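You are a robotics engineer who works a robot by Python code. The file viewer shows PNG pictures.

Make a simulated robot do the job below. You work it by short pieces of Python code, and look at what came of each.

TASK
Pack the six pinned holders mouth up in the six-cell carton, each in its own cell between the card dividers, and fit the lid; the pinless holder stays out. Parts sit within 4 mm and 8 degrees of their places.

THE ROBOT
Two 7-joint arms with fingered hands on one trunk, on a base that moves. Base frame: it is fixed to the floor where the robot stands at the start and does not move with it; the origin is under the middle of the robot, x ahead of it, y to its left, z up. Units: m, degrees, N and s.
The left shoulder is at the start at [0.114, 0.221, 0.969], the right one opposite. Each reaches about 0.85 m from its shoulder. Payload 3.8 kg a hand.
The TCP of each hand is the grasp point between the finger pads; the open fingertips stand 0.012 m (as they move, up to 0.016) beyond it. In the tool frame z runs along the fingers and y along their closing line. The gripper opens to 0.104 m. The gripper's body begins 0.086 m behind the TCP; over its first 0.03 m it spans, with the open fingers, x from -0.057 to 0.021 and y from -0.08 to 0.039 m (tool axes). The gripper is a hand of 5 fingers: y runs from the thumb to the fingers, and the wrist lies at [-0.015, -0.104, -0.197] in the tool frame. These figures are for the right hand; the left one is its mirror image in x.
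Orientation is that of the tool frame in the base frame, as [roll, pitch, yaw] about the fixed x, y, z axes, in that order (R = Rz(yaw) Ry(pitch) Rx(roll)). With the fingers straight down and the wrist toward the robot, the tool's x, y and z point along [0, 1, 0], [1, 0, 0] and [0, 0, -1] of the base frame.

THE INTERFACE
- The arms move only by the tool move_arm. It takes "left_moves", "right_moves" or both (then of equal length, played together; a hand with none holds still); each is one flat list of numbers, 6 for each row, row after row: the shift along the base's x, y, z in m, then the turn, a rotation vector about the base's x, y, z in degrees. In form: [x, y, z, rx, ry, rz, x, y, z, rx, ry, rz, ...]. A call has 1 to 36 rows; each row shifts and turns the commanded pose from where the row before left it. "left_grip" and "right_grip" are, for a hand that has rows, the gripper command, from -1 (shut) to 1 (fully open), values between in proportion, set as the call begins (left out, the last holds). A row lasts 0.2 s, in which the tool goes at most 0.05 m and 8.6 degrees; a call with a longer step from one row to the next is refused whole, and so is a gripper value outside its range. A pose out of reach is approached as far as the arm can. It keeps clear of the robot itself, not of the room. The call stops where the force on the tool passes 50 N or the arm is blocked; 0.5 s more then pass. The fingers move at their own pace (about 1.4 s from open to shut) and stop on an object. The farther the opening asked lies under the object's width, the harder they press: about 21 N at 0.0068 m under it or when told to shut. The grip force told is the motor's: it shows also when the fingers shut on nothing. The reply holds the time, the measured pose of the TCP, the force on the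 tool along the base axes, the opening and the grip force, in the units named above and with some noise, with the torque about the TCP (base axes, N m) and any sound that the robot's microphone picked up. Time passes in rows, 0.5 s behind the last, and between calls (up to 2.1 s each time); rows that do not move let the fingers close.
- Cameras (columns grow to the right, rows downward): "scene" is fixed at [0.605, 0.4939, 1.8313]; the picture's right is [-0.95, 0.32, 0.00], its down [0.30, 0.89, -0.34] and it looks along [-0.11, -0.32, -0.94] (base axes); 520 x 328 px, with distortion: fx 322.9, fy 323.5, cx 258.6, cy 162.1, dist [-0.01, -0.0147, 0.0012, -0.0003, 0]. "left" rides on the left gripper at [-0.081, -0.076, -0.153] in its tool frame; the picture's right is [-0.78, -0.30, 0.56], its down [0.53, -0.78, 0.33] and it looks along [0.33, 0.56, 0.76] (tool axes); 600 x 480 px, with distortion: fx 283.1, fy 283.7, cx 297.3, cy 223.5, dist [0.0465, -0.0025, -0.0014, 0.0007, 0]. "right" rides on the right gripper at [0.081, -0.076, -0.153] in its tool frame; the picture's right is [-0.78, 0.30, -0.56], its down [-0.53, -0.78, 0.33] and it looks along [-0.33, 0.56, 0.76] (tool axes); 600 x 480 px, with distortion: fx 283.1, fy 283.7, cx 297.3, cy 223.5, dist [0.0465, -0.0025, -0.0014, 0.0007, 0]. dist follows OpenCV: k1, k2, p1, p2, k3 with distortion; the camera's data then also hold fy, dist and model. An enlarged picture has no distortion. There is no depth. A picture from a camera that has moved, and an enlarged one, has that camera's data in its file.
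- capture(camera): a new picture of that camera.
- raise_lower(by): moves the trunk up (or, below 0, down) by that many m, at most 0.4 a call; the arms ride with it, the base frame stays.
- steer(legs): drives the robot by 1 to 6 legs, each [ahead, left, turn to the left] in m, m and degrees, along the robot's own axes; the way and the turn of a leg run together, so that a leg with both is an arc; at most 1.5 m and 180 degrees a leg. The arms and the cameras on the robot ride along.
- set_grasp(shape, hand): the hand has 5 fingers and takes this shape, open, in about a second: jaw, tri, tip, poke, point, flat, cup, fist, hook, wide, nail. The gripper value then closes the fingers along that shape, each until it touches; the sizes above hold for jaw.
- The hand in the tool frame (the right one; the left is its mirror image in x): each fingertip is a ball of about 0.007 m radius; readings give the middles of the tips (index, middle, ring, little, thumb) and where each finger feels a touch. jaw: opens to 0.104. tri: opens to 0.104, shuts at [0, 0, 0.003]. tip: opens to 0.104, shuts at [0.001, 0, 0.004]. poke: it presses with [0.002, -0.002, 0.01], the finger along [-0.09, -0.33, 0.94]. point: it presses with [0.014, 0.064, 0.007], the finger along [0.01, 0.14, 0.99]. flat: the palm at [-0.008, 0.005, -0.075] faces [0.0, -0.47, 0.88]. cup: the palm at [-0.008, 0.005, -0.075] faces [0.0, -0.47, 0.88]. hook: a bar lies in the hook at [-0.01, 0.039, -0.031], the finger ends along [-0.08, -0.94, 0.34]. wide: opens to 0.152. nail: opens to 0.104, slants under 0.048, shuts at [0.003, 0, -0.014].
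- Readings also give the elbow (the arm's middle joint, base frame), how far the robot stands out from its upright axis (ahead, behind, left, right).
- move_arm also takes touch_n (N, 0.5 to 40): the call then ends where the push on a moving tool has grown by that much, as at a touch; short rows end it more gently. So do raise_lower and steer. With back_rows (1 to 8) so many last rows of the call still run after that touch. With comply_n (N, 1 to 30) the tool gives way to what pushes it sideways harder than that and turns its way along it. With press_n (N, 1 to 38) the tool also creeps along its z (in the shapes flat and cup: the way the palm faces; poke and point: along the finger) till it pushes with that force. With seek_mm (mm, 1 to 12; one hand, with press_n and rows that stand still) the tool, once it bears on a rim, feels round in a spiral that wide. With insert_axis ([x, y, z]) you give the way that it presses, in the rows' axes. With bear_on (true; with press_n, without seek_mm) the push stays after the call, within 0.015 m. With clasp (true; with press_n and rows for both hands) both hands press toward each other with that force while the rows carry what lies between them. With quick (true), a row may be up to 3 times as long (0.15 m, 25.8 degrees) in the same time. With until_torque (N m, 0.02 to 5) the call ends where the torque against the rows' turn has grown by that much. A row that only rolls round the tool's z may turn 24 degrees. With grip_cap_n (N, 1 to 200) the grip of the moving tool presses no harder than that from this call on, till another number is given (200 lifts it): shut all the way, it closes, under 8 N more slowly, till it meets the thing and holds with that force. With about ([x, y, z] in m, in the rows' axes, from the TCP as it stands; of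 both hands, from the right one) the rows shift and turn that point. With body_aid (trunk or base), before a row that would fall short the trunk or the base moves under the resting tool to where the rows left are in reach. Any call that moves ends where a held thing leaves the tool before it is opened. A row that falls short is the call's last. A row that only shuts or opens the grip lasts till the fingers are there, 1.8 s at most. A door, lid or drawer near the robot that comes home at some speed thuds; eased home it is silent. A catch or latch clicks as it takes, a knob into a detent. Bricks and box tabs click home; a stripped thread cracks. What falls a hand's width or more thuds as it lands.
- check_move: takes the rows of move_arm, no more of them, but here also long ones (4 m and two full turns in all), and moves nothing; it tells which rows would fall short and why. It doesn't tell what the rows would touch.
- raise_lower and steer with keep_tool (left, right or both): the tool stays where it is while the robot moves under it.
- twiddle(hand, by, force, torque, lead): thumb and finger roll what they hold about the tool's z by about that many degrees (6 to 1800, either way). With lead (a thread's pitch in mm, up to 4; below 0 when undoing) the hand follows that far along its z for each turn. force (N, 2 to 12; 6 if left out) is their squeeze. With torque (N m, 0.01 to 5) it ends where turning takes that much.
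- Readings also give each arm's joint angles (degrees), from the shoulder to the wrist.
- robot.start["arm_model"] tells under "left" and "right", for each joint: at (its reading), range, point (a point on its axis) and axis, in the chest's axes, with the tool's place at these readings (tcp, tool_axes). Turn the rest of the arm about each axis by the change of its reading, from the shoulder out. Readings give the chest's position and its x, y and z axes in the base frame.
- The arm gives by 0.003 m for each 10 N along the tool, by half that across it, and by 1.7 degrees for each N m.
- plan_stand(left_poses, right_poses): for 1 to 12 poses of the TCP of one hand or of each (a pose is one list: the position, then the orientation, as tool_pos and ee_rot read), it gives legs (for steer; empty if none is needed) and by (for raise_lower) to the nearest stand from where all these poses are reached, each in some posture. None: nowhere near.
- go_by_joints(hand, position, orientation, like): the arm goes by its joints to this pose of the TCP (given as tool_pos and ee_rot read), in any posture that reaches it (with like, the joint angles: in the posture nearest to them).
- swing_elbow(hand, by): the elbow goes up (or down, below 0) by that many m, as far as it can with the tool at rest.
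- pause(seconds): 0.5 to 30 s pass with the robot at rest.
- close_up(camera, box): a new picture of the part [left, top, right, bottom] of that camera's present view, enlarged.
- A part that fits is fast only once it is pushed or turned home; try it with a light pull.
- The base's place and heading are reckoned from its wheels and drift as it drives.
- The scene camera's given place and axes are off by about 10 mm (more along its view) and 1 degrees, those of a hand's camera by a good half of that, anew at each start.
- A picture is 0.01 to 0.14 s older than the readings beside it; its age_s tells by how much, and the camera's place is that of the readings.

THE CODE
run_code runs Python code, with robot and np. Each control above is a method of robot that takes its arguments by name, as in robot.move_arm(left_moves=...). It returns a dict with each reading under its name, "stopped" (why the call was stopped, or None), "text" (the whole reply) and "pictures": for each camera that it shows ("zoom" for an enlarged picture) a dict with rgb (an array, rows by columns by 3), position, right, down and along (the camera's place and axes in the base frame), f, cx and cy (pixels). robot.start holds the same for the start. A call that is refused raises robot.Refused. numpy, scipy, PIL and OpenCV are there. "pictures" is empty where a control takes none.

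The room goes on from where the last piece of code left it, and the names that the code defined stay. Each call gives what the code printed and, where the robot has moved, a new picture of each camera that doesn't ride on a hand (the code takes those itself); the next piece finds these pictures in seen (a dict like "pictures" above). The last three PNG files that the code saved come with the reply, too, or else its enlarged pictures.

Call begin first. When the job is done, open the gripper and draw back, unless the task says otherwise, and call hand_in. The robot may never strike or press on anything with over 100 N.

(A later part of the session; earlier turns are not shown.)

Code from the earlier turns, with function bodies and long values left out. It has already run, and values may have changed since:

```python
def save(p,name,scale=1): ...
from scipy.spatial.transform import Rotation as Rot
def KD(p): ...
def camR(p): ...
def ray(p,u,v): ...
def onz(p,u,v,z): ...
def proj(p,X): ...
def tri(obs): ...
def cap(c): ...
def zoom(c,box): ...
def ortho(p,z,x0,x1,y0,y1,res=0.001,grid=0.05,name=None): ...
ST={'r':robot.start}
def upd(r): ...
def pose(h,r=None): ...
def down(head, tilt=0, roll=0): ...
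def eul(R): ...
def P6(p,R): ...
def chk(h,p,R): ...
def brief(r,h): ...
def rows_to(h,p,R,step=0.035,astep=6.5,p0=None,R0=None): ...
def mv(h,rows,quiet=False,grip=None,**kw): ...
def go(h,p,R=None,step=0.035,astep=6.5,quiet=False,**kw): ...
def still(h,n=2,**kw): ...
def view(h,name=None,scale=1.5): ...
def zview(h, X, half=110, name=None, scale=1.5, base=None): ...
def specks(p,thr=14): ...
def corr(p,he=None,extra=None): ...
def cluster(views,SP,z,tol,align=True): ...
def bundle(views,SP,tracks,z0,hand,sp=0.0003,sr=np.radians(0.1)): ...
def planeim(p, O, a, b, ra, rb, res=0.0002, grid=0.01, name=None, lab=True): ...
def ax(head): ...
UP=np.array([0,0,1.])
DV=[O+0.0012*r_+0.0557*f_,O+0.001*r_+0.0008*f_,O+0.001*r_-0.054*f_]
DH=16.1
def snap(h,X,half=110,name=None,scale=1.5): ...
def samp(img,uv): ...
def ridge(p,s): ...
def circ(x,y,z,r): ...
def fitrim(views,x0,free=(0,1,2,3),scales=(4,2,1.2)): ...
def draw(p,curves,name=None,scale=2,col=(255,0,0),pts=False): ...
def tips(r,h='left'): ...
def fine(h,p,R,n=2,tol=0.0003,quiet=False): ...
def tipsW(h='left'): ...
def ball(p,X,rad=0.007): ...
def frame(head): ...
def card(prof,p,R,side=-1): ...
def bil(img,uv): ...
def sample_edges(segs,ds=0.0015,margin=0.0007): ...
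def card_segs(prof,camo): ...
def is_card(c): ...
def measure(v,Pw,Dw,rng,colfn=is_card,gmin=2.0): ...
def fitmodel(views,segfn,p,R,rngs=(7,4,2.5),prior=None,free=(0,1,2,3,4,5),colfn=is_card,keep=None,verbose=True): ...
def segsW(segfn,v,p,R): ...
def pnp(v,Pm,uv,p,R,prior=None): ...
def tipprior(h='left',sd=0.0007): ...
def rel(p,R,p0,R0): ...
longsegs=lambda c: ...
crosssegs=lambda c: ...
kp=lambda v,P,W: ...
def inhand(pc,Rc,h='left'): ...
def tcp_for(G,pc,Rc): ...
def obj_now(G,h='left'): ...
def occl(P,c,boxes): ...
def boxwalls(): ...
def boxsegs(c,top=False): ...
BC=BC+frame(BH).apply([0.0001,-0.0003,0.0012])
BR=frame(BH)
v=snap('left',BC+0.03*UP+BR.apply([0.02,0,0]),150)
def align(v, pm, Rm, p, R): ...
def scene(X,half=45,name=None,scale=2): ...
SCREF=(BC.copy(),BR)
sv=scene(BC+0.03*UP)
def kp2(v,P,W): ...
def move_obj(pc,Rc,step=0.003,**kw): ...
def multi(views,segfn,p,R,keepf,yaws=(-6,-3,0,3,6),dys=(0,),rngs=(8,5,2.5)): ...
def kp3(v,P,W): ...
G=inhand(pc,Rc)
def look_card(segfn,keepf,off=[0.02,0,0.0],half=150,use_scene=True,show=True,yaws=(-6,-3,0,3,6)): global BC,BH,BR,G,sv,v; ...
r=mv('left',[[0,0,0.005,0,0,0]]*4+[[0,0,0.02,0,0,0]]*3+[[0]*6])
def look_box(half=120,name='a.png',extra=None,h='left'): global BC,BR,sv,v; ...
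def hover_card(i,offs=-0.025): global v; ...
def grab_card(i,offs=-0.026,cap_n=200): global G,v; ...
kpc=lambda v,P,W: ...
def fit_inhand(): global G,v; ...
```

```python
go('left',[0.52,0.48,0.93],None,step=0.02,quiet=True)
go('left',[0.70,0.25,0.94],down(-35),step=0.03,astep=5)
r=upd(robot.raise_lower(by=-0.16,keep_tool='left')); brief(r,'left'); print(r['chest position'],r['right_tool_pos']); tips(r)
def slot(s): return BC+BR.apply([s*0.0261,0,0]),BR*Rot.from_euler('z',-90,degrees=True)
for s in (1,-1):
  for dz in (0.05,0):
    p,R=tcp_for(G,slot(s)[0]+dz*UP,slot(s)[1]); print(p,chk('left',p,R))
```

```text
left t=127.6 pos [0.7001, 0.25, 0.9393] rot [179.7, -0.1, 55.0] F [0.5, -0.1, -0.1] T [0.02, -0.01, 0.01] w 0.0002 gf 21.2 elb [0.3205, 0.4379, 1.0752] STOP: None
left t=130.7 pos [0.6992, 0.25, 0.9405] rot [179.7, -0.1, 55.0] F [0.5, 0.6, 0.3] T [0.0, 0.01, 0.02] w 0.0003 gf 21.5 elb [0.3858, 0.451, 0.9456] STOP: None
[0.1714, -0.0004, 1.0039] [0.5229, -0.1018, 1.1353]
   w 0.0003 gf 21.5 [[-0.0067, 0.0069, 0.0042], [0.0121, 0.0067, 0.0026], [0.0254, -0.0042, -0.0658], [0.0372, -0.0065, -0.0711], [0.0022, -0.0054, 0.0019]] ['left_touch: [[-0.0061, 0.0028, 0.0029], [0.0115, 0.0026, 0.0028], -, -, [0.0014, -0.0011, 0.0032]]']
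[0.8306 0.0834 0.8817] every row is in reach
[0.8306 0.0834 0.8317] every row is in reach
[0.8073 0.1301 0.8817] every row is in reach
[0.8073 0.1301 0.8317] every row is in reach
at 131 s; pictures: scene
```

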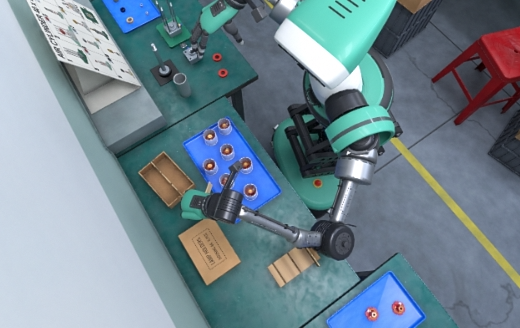

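```python
r=upd(robot.swing_elbow(hand='left',by=0.06)); brief(r,'left'); print(r['left_joint angles'])
p,R=tcp_for(G,slot(1)[0]+0.09*UP,slot(1)[1])
go('left',p,R,step=0.025,astep=5); print(ST['r']['left_joint angles'])
p,R=tcp_for(G,slot(1)[0]+0.052*UP,slot(1)[1])
r=go('left',p,R,step=0.01,astep=5,touch_n=3); print(ST['r']['left_joint angles']); tips(r)
pc,Rc=fit_inhand(); print(rel(pc,Rc,*slot(1)))
v=snap('left',BC+0.02*UP,150); sv=scene(BC+0.02*UP,45,'c.png')
draw(v,segsW(crosssegs,v,pc,Rc)+segsW(boxsegs,v,BC,BR),'b.png');
```

```text
left t=132.0 pos [0.6994, 0.2479, 0.9406] rot [179.7, -0.1, 55.0] F [-0.6, 0.4, -0.2] T [0.01, -0.01, 0.02] w 0.0001 gf 21.3 elb [0.3619, 0.4728, 1.001] STOP: None
[106.8, 64.1, -63.2, 99.2, 92.4, -76.9, 0.6]
left t=134.5 pos [0.8309, 0.0848, 0.9225] rot [174.5, 0.3, 24.2] F [-0.3, 0.6, -0.3] T [0.05, 0.01, 0.02] w 0.0001 gf 20.7 elb [0.4942, 0.2934, 1.0125] STOP: None
[110.1, 19.2, -62.9, 43.8, 99.0, -77.7, -42.5]
left t=136.6 pos [0.8311, 0.0834, 0.8821] rot [174.6, 0.9, 24.3] F [1.0, -0.2, 1.1] T [0.01, -0.04, 0.01] w 0.0001 gf 20.8 elb [0.4917, 0.3011, 0.9913] STOP: None
[105.4, 20.9, -62.6, 47.5, 97.9, -74.7, -42.3]
   w 0.0001 gf 20.8 [[-0.0088, 0.0062, 0.002], [0.0094, 0.0056, 0.0031], [0.0254, -0.0042, -0.0658], [0.0372, -0.0065, -0.0711], [-0.0013, -0.0057, 0.0028]] ['left_touch: [[-0.0094, 0.0017, 0.0019], [0.0097, 0.0024, 0.0021], -, -, [-0.0006, -0.0011, 0.0034]]']
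  inliers 126
in hand [21.37  0.01  9.39 -0.1  -1.23 -0.01] [0.1065]
[-0.83 -4.34 53.24  5.26 -2.23 -2.16]
at 137 s; pictures: scene, a.png, c.png, b.png
```

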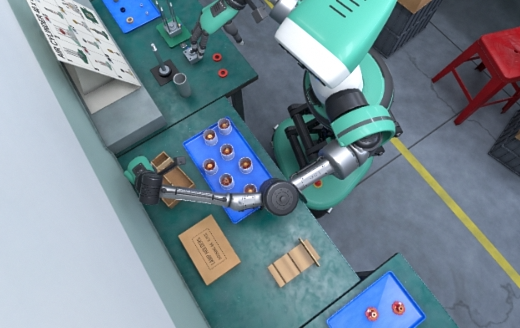

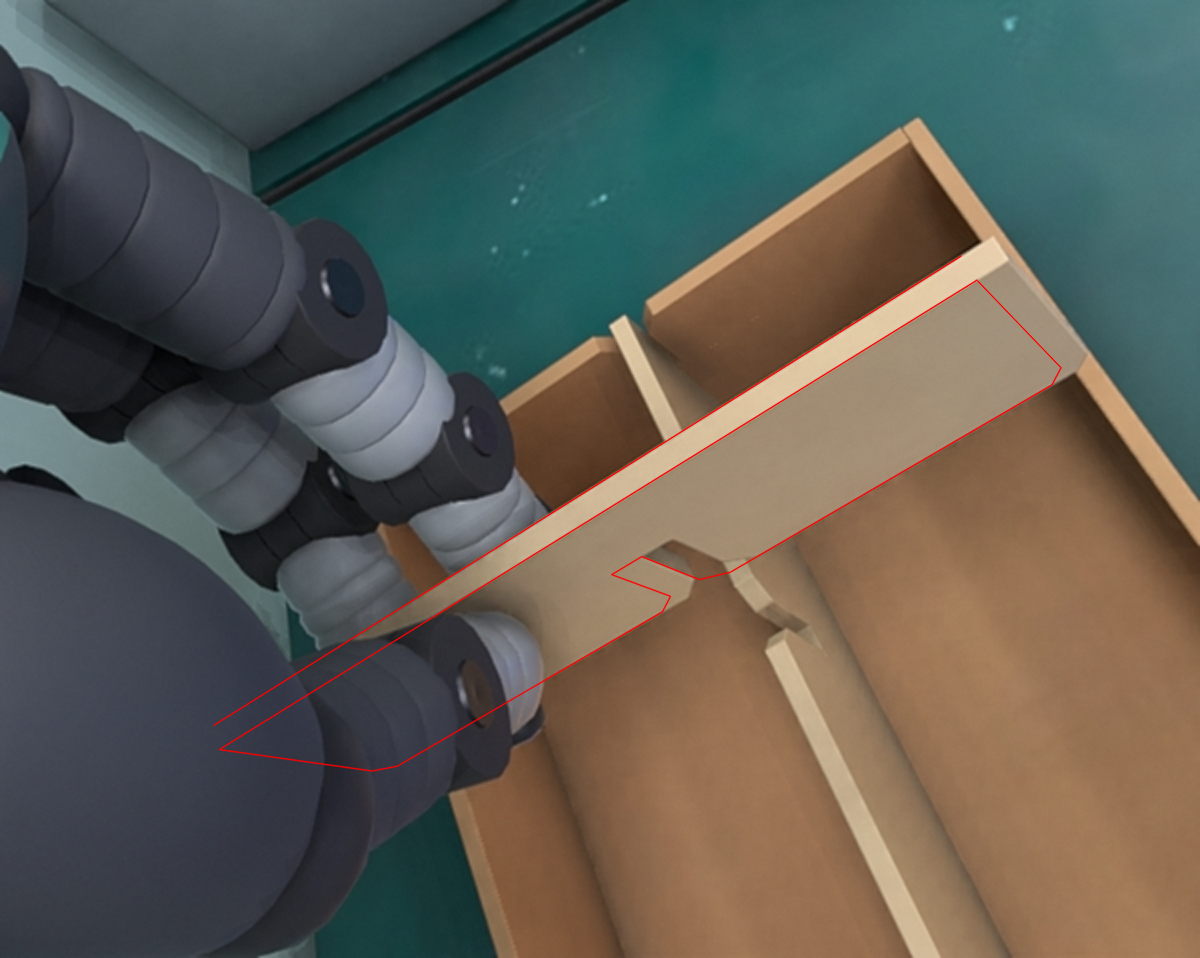

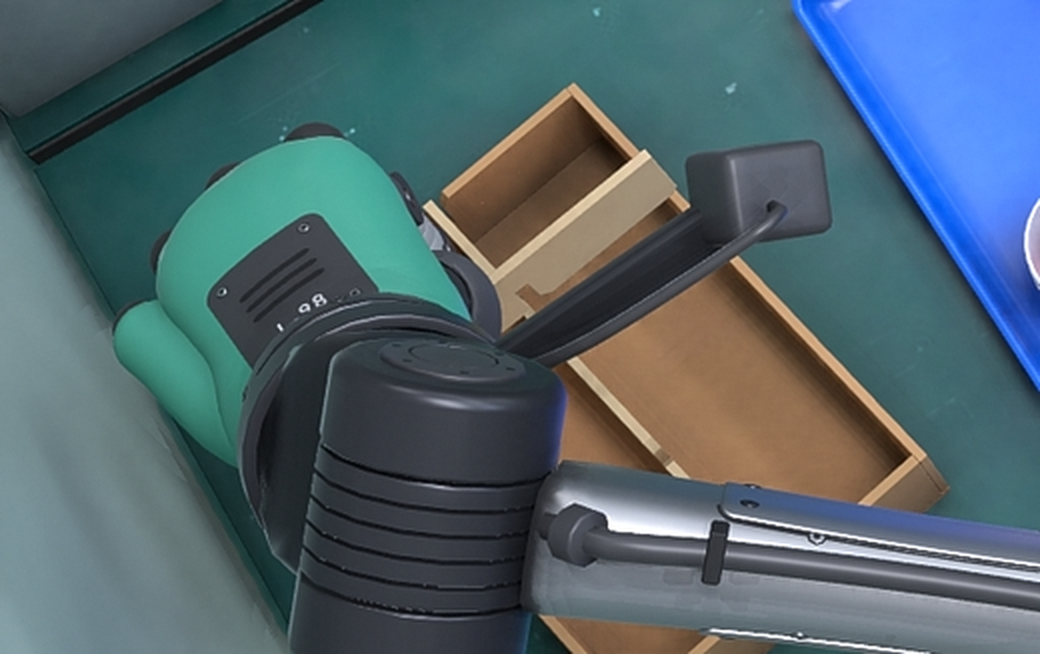

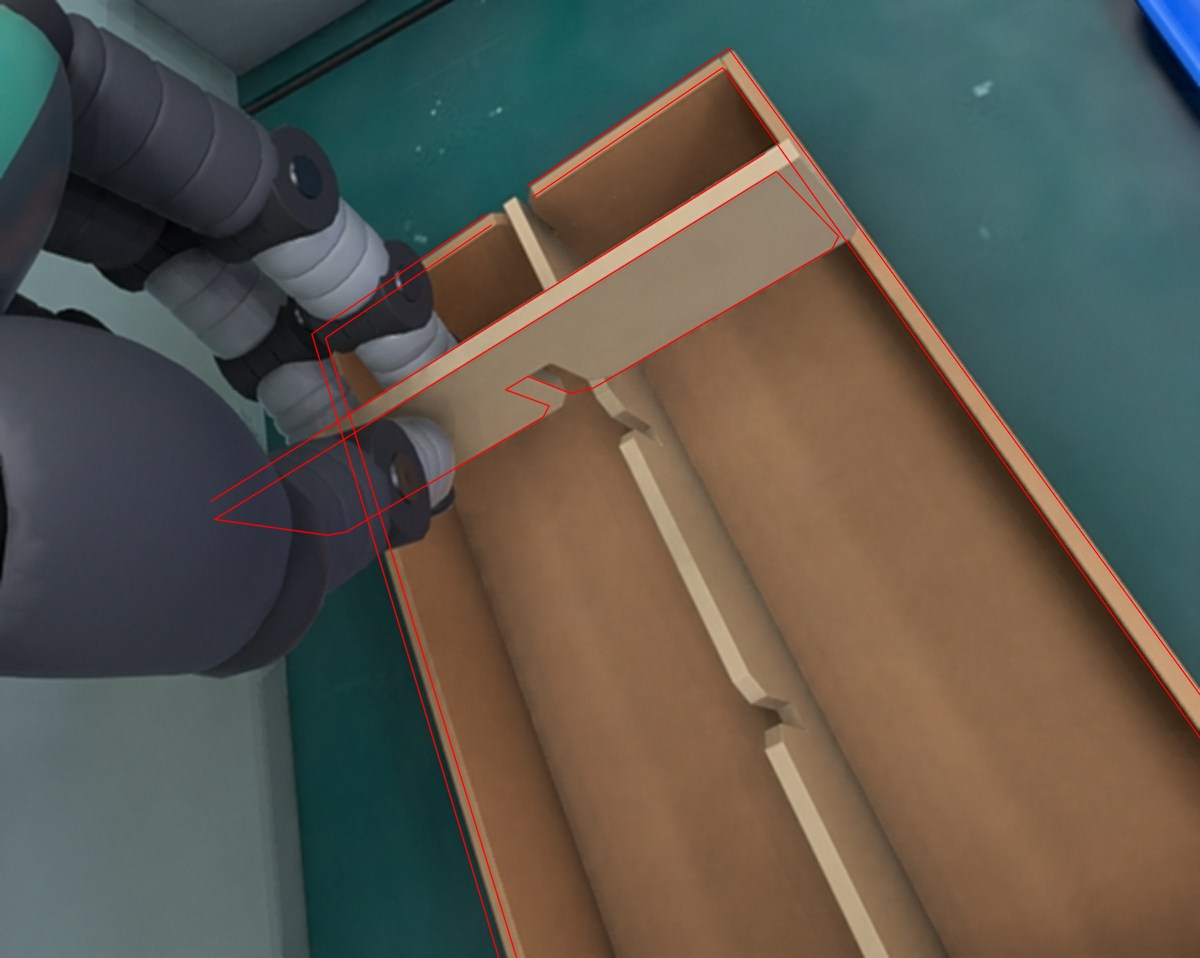

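```python
def multi(views,segfn,p,R,keepf,yaws=(-5,0,5),dys=(0,),dxs=(-0.004,-0.002,0,0.002,0.004),rngs=(12,8,5,2.5)):
    best=None
    for y in yaws:
      for dy in dys:
       for dx in dxs:
        try: p2,R2=fitmodel(views,segfn,p+R.apply([dx,dy,0]),R*Rot.from_euler('z',y,degrees=True),rngs=rngs,keep=keepf,verbose=False)
        except Exception as e: continue
        sc=0
        for v_ in views:
            P,D=sample_edges(segfn(R2.inv().apply(v_['position']-p2))); W=p2+R2.apply(P)
            q,n,ok=measure(v_,W,R2.apply(D),2.5); ok&=keepf(v_,P,W); sc+=((ok&(np.linalg.norm(q-proj(v_,W),axis=1)<1))*np.where(abs(D[:,2])>0.5,2,1)).sum()
        if best is None or sc>best[0]: best=(sc,p2,R2)
    print('  inliers',best[0]); return best[1],best[2]
LO=np.zeros(3)
def boxlong(c): return boxsegs(c)+[s for s in longsegs(c) if s[0][2]>-0.004 and s[1][2]>-0.004]
def kpx(v,P,W):
    if v.get('hand')=='left': return P[:,0]>-0.016
    return P[:,0]>0.0
def look_x(s,show=True,use_scene=True):
    global G,v,sv,BC,BR
    pc,Rc=obj_now(G)
    v=snap('left',(pc+BC)/2+Rc.apply([0,0,-0.01]),135); sv=scene(BC+0.02*UP)
    p1,R1=fitmodel([v],boxsegs,BC,BR,rngs=(12,8,5,2.5),free=(0,1,2,5),verbose=False); p2,R2=fitmodel([sv],boxsegs,BC,BR,rngs=(6,4,2.5,2),free=(0,1,5),verbose=False)
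    print('carton moved (hand cam)',rel(p1,R1,BC,BR),'(scene, total)',rel(p2,R2,*SCREF))
    sv=align(sv,p2,R2,p1,R1); BC,BR=p1,R1
    pl,Rl=fitmodel([v],lambda c:[s for s in longsegs(c) if s[0][2]>-0.004 and s[1][2]>-0.004],BC,BR,rngs=(6,4,2.5),free=(0,1,5),verbose=False); print('long card',rel(pl,Rl,BC,BR))
    pa,Ra=multi([v],crosssegs,pc,Rc,kpx); print('card mono ',rel(pa,Ra,*slot(s)))
    if use_scene:
        pb,Rb=fitmodel([v,sv],crosssegs,pa,Ra,rngs=(3,2),keep=kpx); print('card joint',rel(pb,Rb,*slot(s)))
        if np.linalg.norm(pb-pa)<0.002: pa,Ra=pb,Rb
    G=inhand(pa,Ra)
    if show: draw(v,segsW(crosssegs,v,pa,Ra)+segsW(boxsegs,v,BC,BR),'a.png'); draw(sv,segsW(crosssegs,sv,pa,Ra),'b.png')
    return pa,Ra
pc,Rc=look_x(1)
```

```text
carton moved (hand cam) [ 0.72 -0.45 -1.85  0.    0.   -0.05] (scene, total) [-1.1   0.42  0.55  0.    0.    0.68]
long card [0.02 0.1  0.   0.   0.   0.29]
  inliers 195
card mono  [ 3.02 -4.36 53.85  4.9  -0.53 -1.23]
  fit n [158, 119] med px 0.49 sd [0.09 0.13 0.26 0.08 0.3  0.14]
card joint [ 2.84 -4.8  54.54  5.09 -1.16 -1.64]
at 137 s; pictures: a.png, b.png
```

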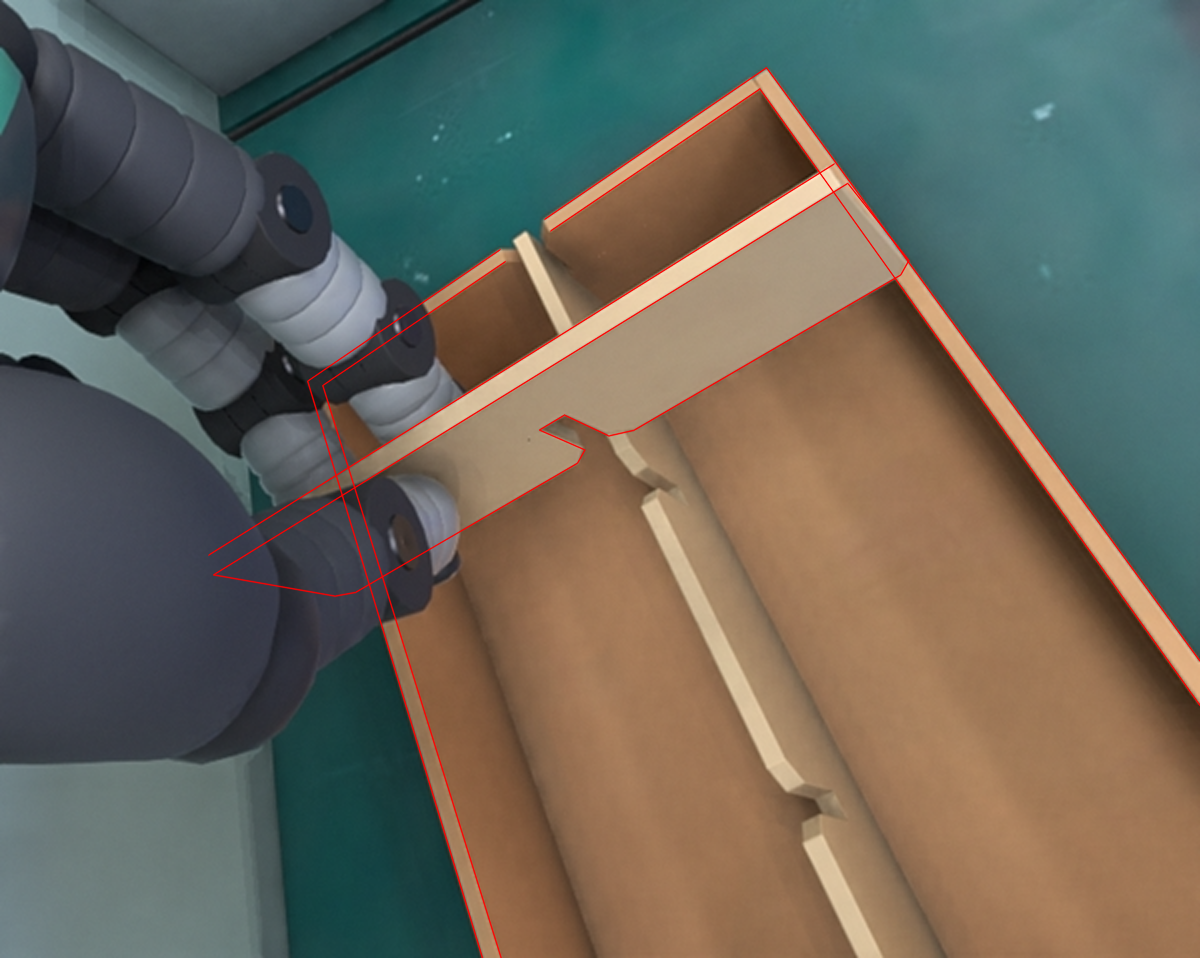

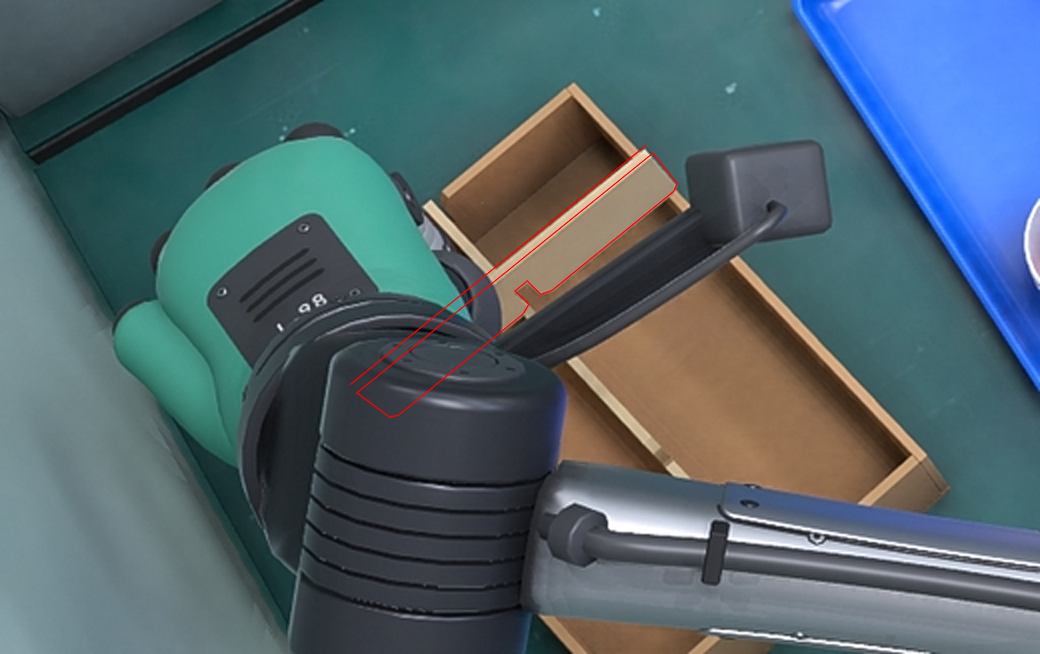

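```python
def look_x(s,show=True,use_scene=True):
    global G,v,sv,BC,BR
    pc,Rc=obj_now(G)
    v=snap('left',(pc+BC)/2+Rc.apply([0,0,-0.01]),135); sv=scene(BC+0.02*UP)
    p1,R1=fitmodel([v],boxsegs,BC,BR,rngs=(12,8,5,2.5),free=(0,1,2,5),verbose=False); p2,R2=fitmodel([sv],boxsegs,np.r_[BC[:2],SCREF[0][2]],BR,rngs=(6,4,2.5,2),free=(0,1,5),verbose=False)
    print('carton moved (hand cam)',rel(p1,R1,BC,BR),'(scene, total)',rel(p2,R2,*SCREF))
    sv=align(sv,p2,R2,p1,R1); BC,BR=p1,R1
    pa,Ra=multi([v],crosssegs,pc,Rc,kpx); print('card mono ',rel(pa,Ra,*slot(s)))
    if use_scene:
        pb,Rb=fitmodel([v,sv],crosssegs,pa,Ra,rngs=(3,2),keep=kpx); print('card joint',rel(pb,Rb,*slot(s)))
        if np.linalg.norm(pb-pa)<0.002: pa,Ra=pb,Rb
    G=inhand(pa,Ra)
    if show: draw(v,segsW(crosssegs,v,pa,Ra)+segsW(boxsegs,v,BC,BR),'a.png'); draw(sv,segsW(crosssegs,sv,pa,Ra),'b.png')
    return pa,Ra
r=move_obj(slot(1)[0]+0.038*UP,slot(1)[1],step=0.006,touch_n=3); tips(r)
pc,Rc=look_x(1)
```

```text
left t=137.8 pos [0.8365, 0.0817, 0.8672] rot [179.6, -0.3, 25.8] F [-0.2, -0.1, -0.3] T [-0.01, -0.01, 0.0] w 0.0001 gf 20.8 elb [0.4969, 0.2816, 0.9937] STOP: None
   w 0.0001 gf 20.8 [[-0.0088, 0.0062, 0.002], [0.0094, 0.0056, 0.0031], [0.0254, -0.0042, -0.0658], [0.0372, -0.0065, -0.0711], [-0.0013, -0.0057, 0.0028]] ['left_touch: [[-0.0089, 0.0025, 0.0031], [0.0115, 0.0024, 0.0032], -, -, [-0.0008, -0.0012, 0.0029]]']
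carton moved (hand cam) [-1.35 -0.81  1.07  0.    0.   -0.03] (scene, total) [-0.82  0.41  0.    0.    0.    0.68]
  inliers 193
card mono  [-1.39  0.62 37.02 -0.26 -0.66 -0.51]
  fit n [158, 64] med px 0.18 sd [0.05 0.1  0.2  0.07 0.17 0.09]
card joint [-1.38  0.8  36.68 -0.41 -0.49 -0.45]
at 138 s; pictures: scene, a.png, b.png
```

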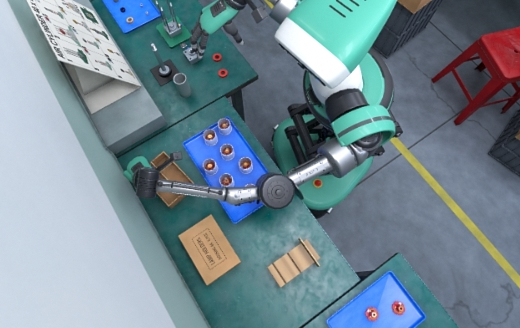

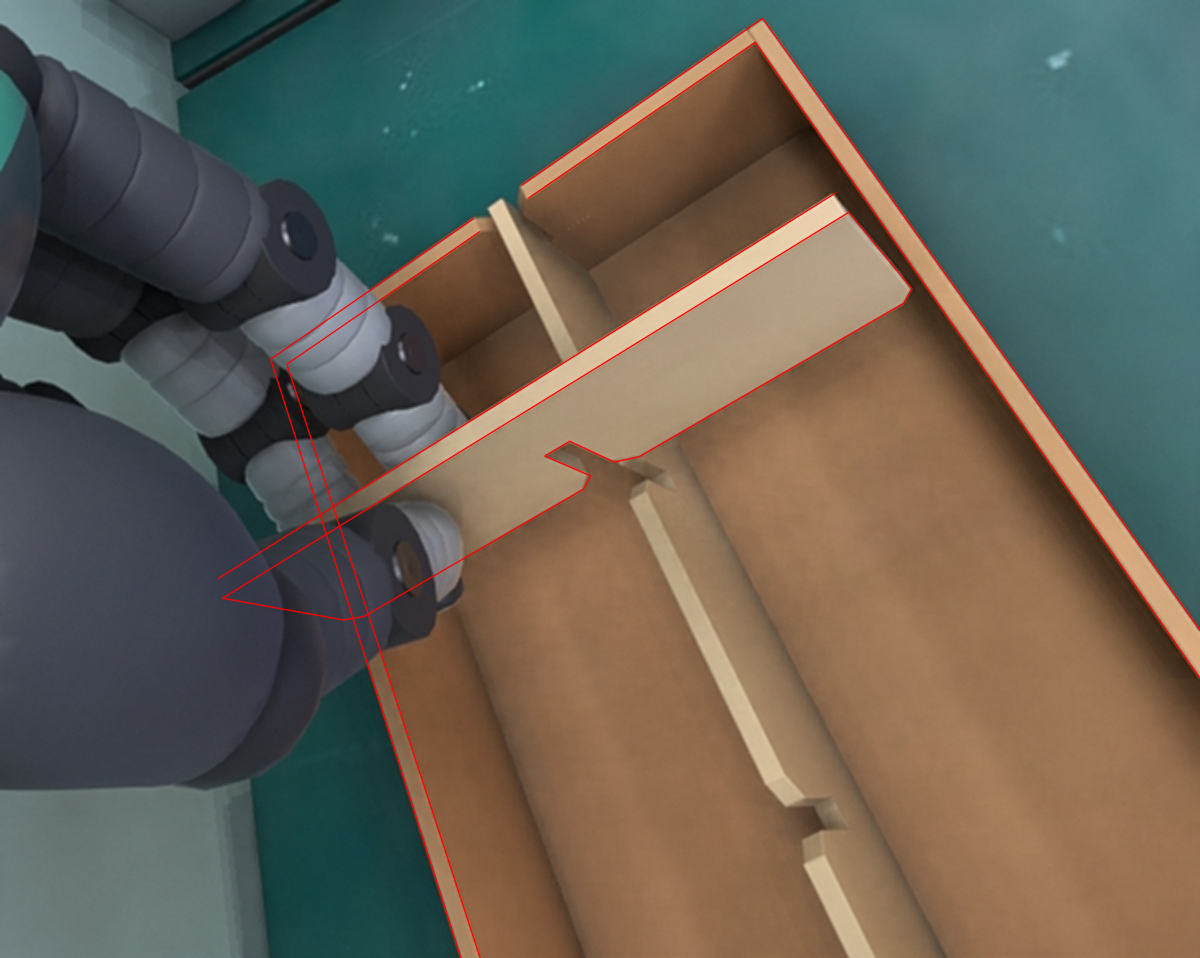

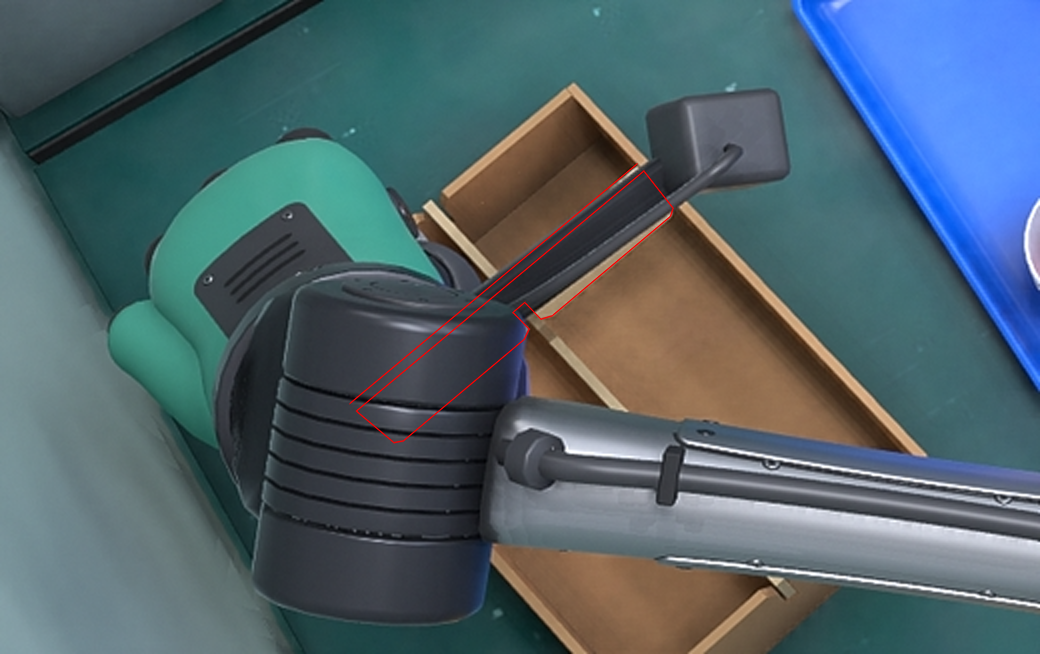

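```python
p,R=tcp_for(G,slot(1)[0]+0.035*UP,slot(1)[1])
r=mv('left',rows_to('left',p,R,0.003,2)+[[0,0,-0.003,0,0,0]]*4+[[0]*6],touch_n=3); tips(r)
pc,Rc=look_x(1,use_scene=False)
```

```text
left t=139.4 pos [0.8323, 0.0827, 0.852] rot [179.4, -0.8, 26.4] F [-1.0, 0.3, -0.2] T [-0.03, -0.01, -0.01] w 0.0001 gf 20.5 elb [0.4948, 0.2968, 0.985] STOP: None
   w 0.0001 gf 20.5 [[-0.0088, 0.0062, 0.002], [0.0094, 0.0056, 0.0031], [0.0254, -0.0042, -0.0658], [0.0372, -0.0065, -0.0711], [0.0009, -0.006, 0.0025]] ['left_touch: [[-0.0094, 0.0023, 0.0022], [0.01, 0.0021, 0.0031], -, -, [-0.0002, -0.0008, 0.003]]']
carton moved (hand cam) [ 0.66  1.64 -0.21  0.    0.   -0.13] (scene, total) [-0.82  0.13  0.    0.    0.    0.59]
  inliers 191
card mono  [ 1.21 -1.54 24.04  0.13  1.25  0.5 ]
at 139 s; pictures: scene, a.png, b.png
```

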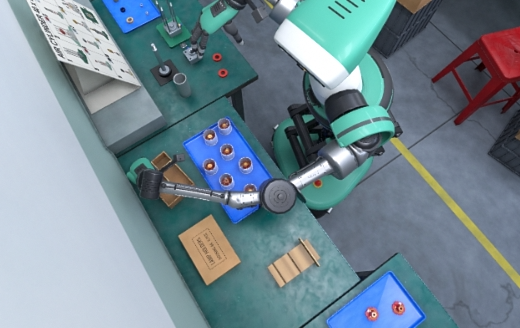

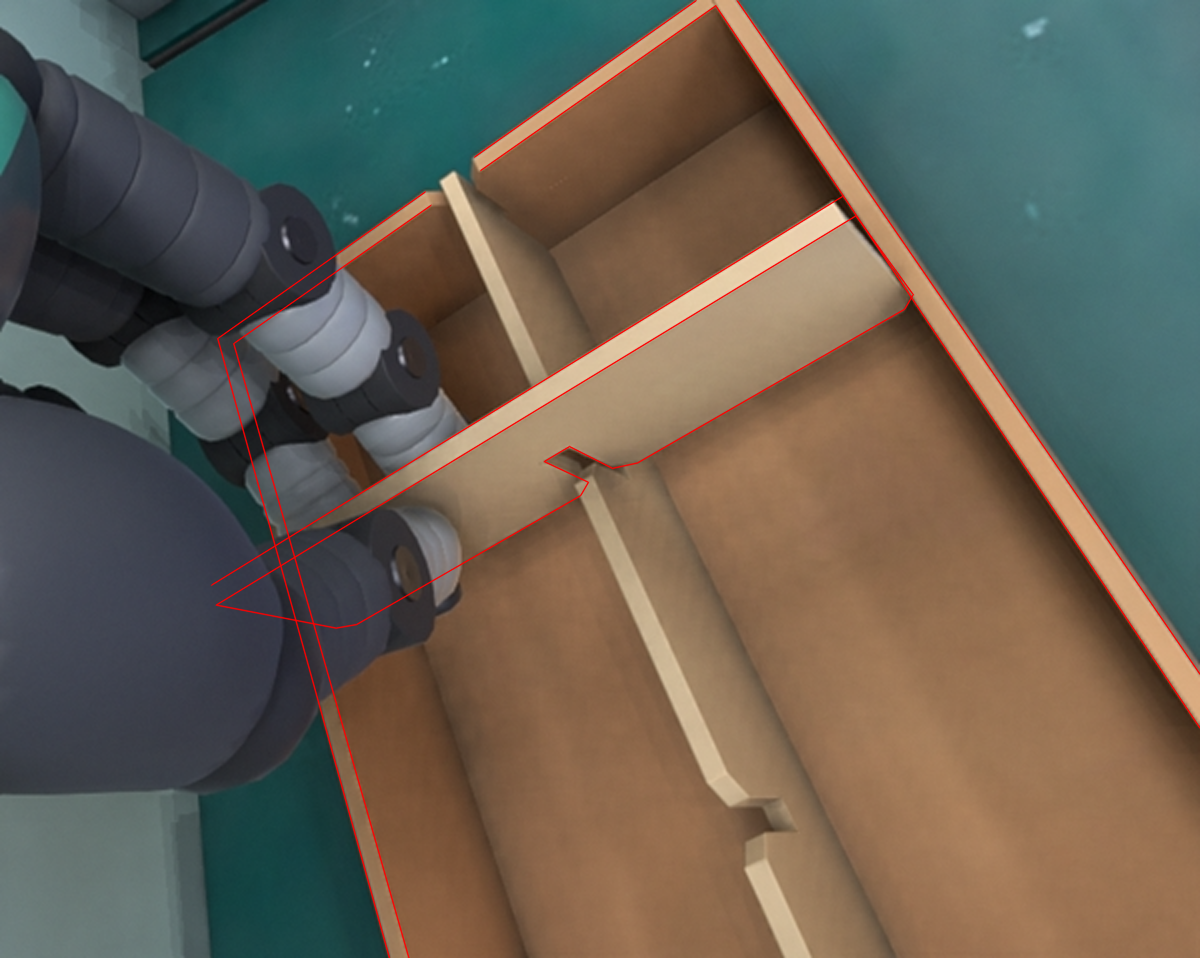

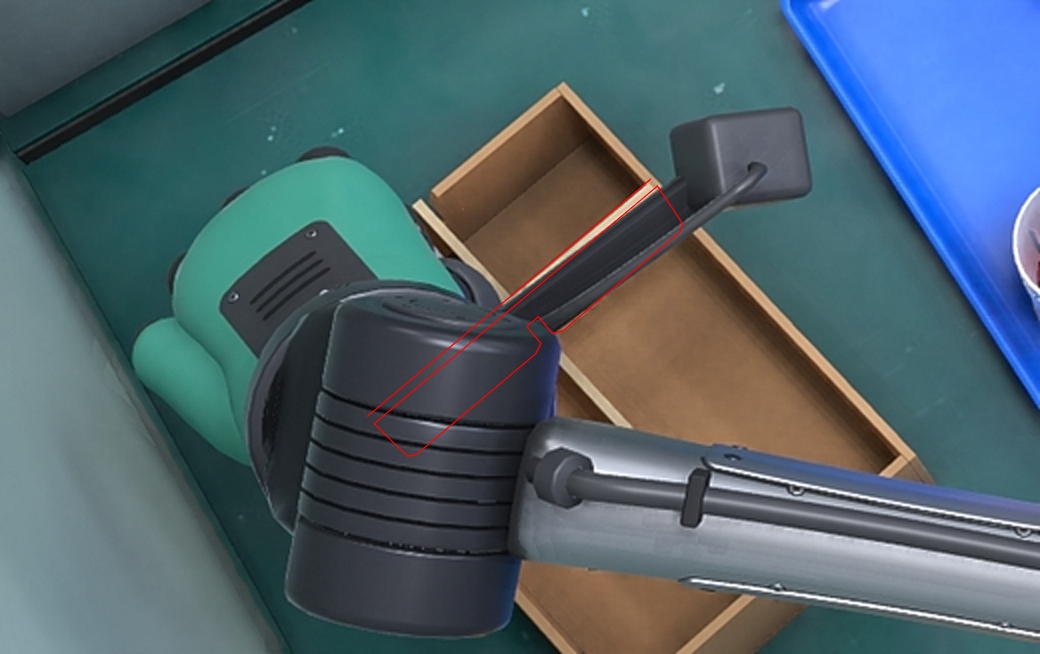

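```python
r=mv('left',[[0,0,-0.003,0,0,0]]*4+[[0]*6],touch_n=3); tips(r)
v=snap('left',BC,135,'c.png')
if not r['stopped']:
    r=mv('left',[[0,0,-0.002,0,0,0]]*4+[[0,0,-0.001,0,0,0]]*6+[[0]*6],touch_n=3); tips(r)
v=snap('left',BC,135)
p1,R1=fitmodel([v],boxsegs,BC,BR,rngs=(12,8,5,2.5),free=(0,1,2,5)); print(rel(p1,R1,BC,BR)); BC,BR=p1,R1
draw(v,segsW(crosssegs,v,*slot(1))+segsW(boxsegs,v,BC,BR),'a.png');
```

```text
left t=140.7 pos [0.8335, 0.0823, 0.8412] rot [179.4, -0.8, 26.4] F [-0.6, -0.3, 0.5] T [-0.01, -0.01, 0.02] w 0.0004 gf 20.9 elb [0.4911, 0.297, 0.9778] STOP: None
   w 0.0004 gf 20.9 [[-0.0028, 0.0058, 0.0027], [0.0094, 0.0056, 0.0031], [0.0254, -0.0042, -0.0658], [0.0372, -0.0065, -0.0711], [0.0028, -0.0053, 0.0027]] ['left_touch: [[-0.0025, 0.0021, 0.0029], [0.0104, 0.0017, 0.003], -, -, [0.0033, -0.0003, 0.0031]]']
left t=143.3 pos [0.833, 0.0809, 0.8292] rot [179.3, -0.6, 26.5] F [-0.8, -0.3, 1.2] T [-0.01, -0.01, -0.01] w 0.0005 gf 21.0 elb [0.4943, 0.2992, 0.9719] STOP: stopped in row 10 (left hand): the force on the tool changed by as much as was asked; the commanded pose now lies on the row's line, as far along as the tool got
   w 0.0005 gf 21.0 [[-0.0078, 0.0042, 0.0014], [0.0097, 0.0072, 0.0039], [0.0254, -0.0042, -0.0658], [0.0372, -0.0065, -0.0711], [0.0037, -0.0057, 0.0014]] ['left_touch: [[-0.0067, -0.0002, 0.0017], [0.0117, 0.0026, 0.0031], -, -, [0.0026, -0.0017, 0.0023]]']
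  fit n [115] med px 0.07 sd [0.06 0.02 0.04 0.03]
[-2.72  0.4  -0.11  0.    0.   -0.71]
at 143 s; pictures: scene, c.png, a.png
```

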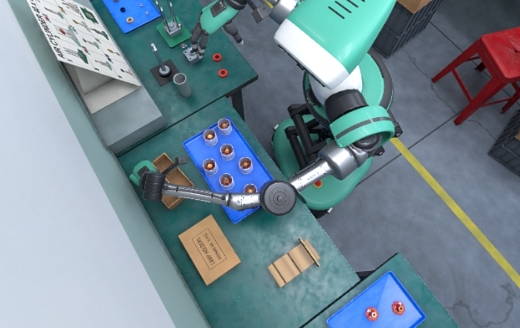

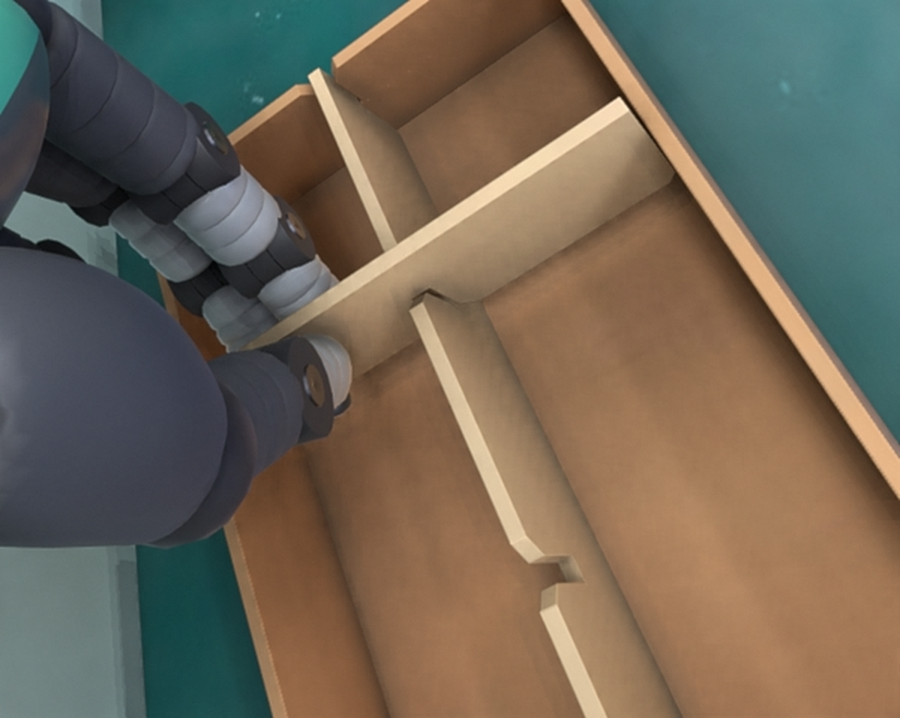

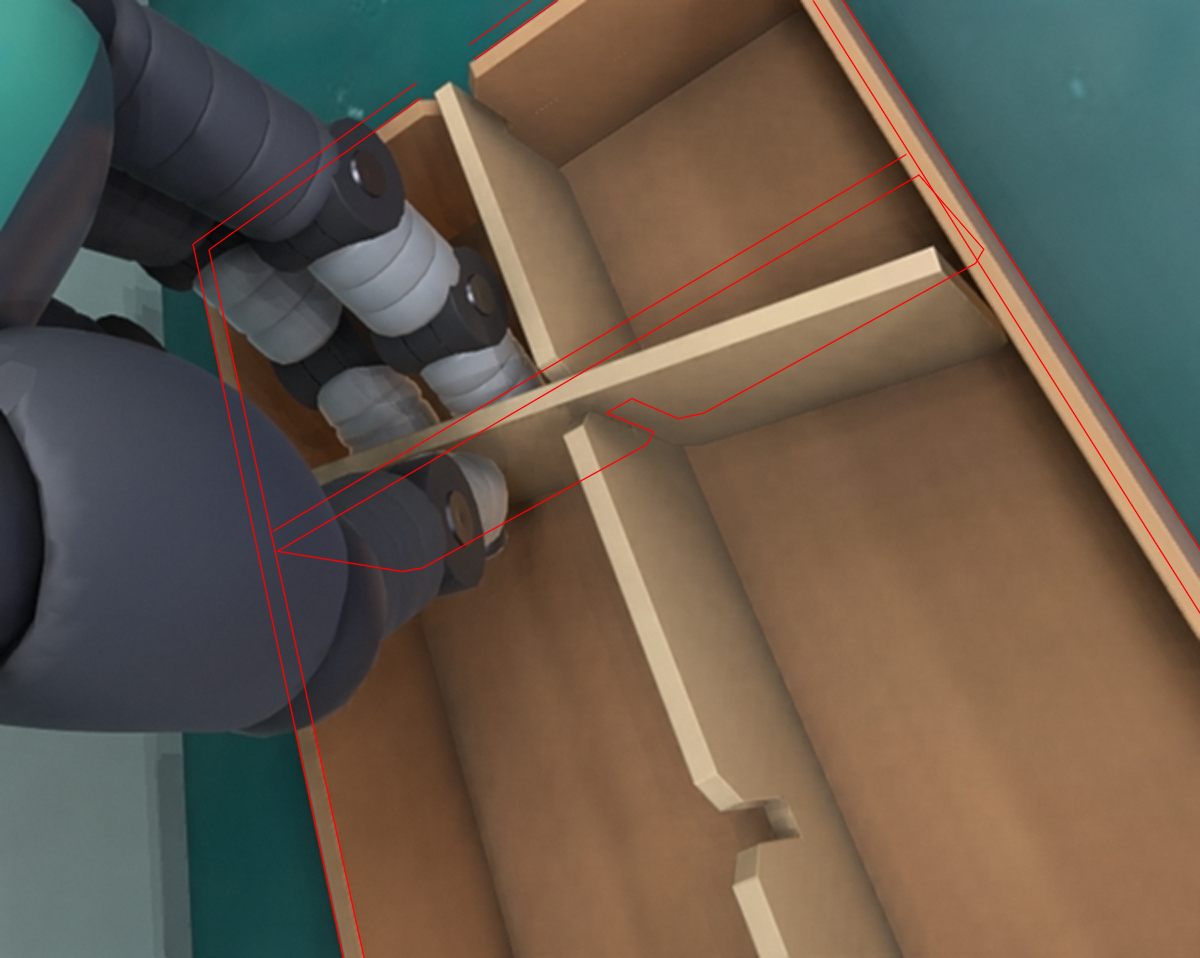

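```python
def kpall(v,P,W): return np.ones(len(P),bool)
def score(views,segfn,p2,R2,keepf=kpall):
    sc=0
    for v_ in views:
        P,D=sample_edges(segfn(R2.inv().apply(v_['position']-p2))); W=p2+R2.apply(P)
        q,n,ok=measure(v_,W,R2.apply(D),2.5); ok&=keepf(v_,P,W); sc+=(ok&(np.linalg.norm(q-proj(v_,W),axis=1)<1)).sum()
    return sc
def findbox(v,p,R,free=(0,1,2,5),span=0.003,rngs=(10,6,4,2.5)):
    out=[]
    for dx in (-span,0,span):
        for dy in (-span,0,span):
            try: p1,R1=fitmodel([v],boxsegs,p+R.apply([dx,dy,0]),R,rngs=rngs,free=free,verbose=False); out.append((score([v],boxsegs,p1,R1),p1,R1))
            except Exception as e: pass
    b=max(out,key=lambda a:a[0]); print('  box inliers',b[0]); return b[1],b[2]
def topsegs(prof): return lambda c:[s for s in card_segs(prof,c) if s[0][2]>-1e-4 and s[1][2]>-1e-4]
def findx(v,s,keepf=kpall,yaws=range(-14,15,2)):
    out=[]; p,R=slot(s); fn=lambda c:[g for g in crosssegs(c) if g[0][2]>-1e-4 and g[1][2]>-1e-4]
    for y in yaws:
        try: p1,R1=fitmodel([v],fn,p,R*Rot.from_euler('z',y,degrees=True),rngs=(7,4,2.5),free=(1,5),keep=keepf,verbose=False); out.append((score([v],fn,p1,R1,keepf),p1,R1))
        except Exception as e: pass
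    b=max(out,key=lambda a:a[0]); print('  cross',s,'inliers',b[0],rel(b[1],b[2],p,R)); return b[1],b[2]
v=corr(zview('left',BC,210))
p1,R1=findbox(v,BC,BR); print(rel(p1,R1,BC,BR),p1); BC,BR=p1,R1
pc,Rc=findx(v,1)
draw(v,segsW(crosssegs,v,pc,Rc)+segsW(boxsegs,v,BC,BR),'a.png');
```

```text
box inliers 349
[-1.42  1.47 -1.78  0.    0.   -0.02] [0.8012 0.0993 0.8357]
  cross 1 inliers 117 [ -0.01  -0.04   0.     0.     0.   -10.52]
at 143 s; pictures: a.png
```

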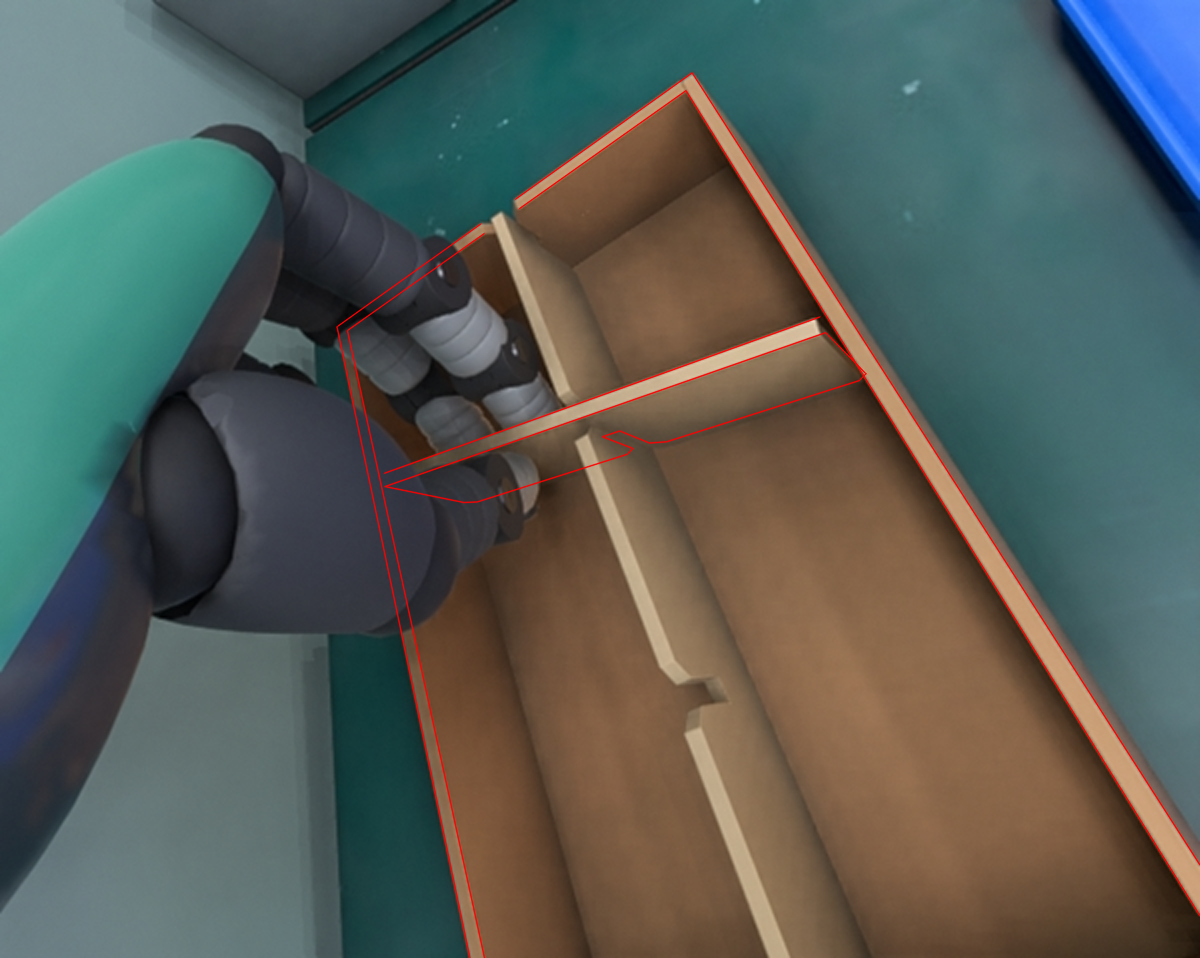

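```python
def turn_about(c,deg,n=4,lift=0.0,**kw):
    p,R=pose('left'); D=Rot.from_euler('z',deg,degrees=True); p2=c+D.apply(p-c)
    d=(p2-p+lift*UP)/n
    return mv('left',[list(d)+[0,0,deg/n]]*n+[[0]*6],**kw)
r=turn_about(slot(1)[0],9.5,lift=0.0007,touch_n=5); tips(r)
def look_in(s,name='a.png'):
    global v,BC,BR
    v=corr(zview('left',BC,210))
    p1,R1=findbox(v,BC,BR); print('carton',rel(p1,R1,BC,BR),p1); BC,BR=p1,R1
    out=[findx(v,k) for k in s]
    draw(v,sum([segsW(crosssegs,v,*o) for o in out],[])+segsW(boxsegs,v,BC,BR),name)
    return out
o=look_in([1])
```

```text
left t=144.7 pos [0.833, 0.0843, 0.8305] rot [179.5, -0.6, 35.7] F [0.2, 0.8, 0.5] T [-0.02, 0.01, 0.0] w 0.0004 gf 21.1 elb [0.4856, 0.3149, 0.9697] STOP: None
   w 0.0004 gf 21.1 [[-0.008, 0.0054, 0.0033], [0.0112, 0.0061, 0.0035], [0.0254, -0.0042, -0.0658], [0.0372, -0.0065, -0.0711], [0.0037, -0.0057, 0.0014]] ['left_touch: [[-0.0069, -0.0004, 0.0029], [0.0108, 0.0037, 0.0035], -, -, [0.0039, -0.0015, 0.0025]]']
  box inliers 468
carton [-2.13  3.62  2.61  0.    0.    0.63] [0.8035 0.1027 0.8383]
  cross 1 inliers 66 [-0.02 -0.7   0.    0.    0.   -0.93]
at 145 s; pictures: scene, a.png
```

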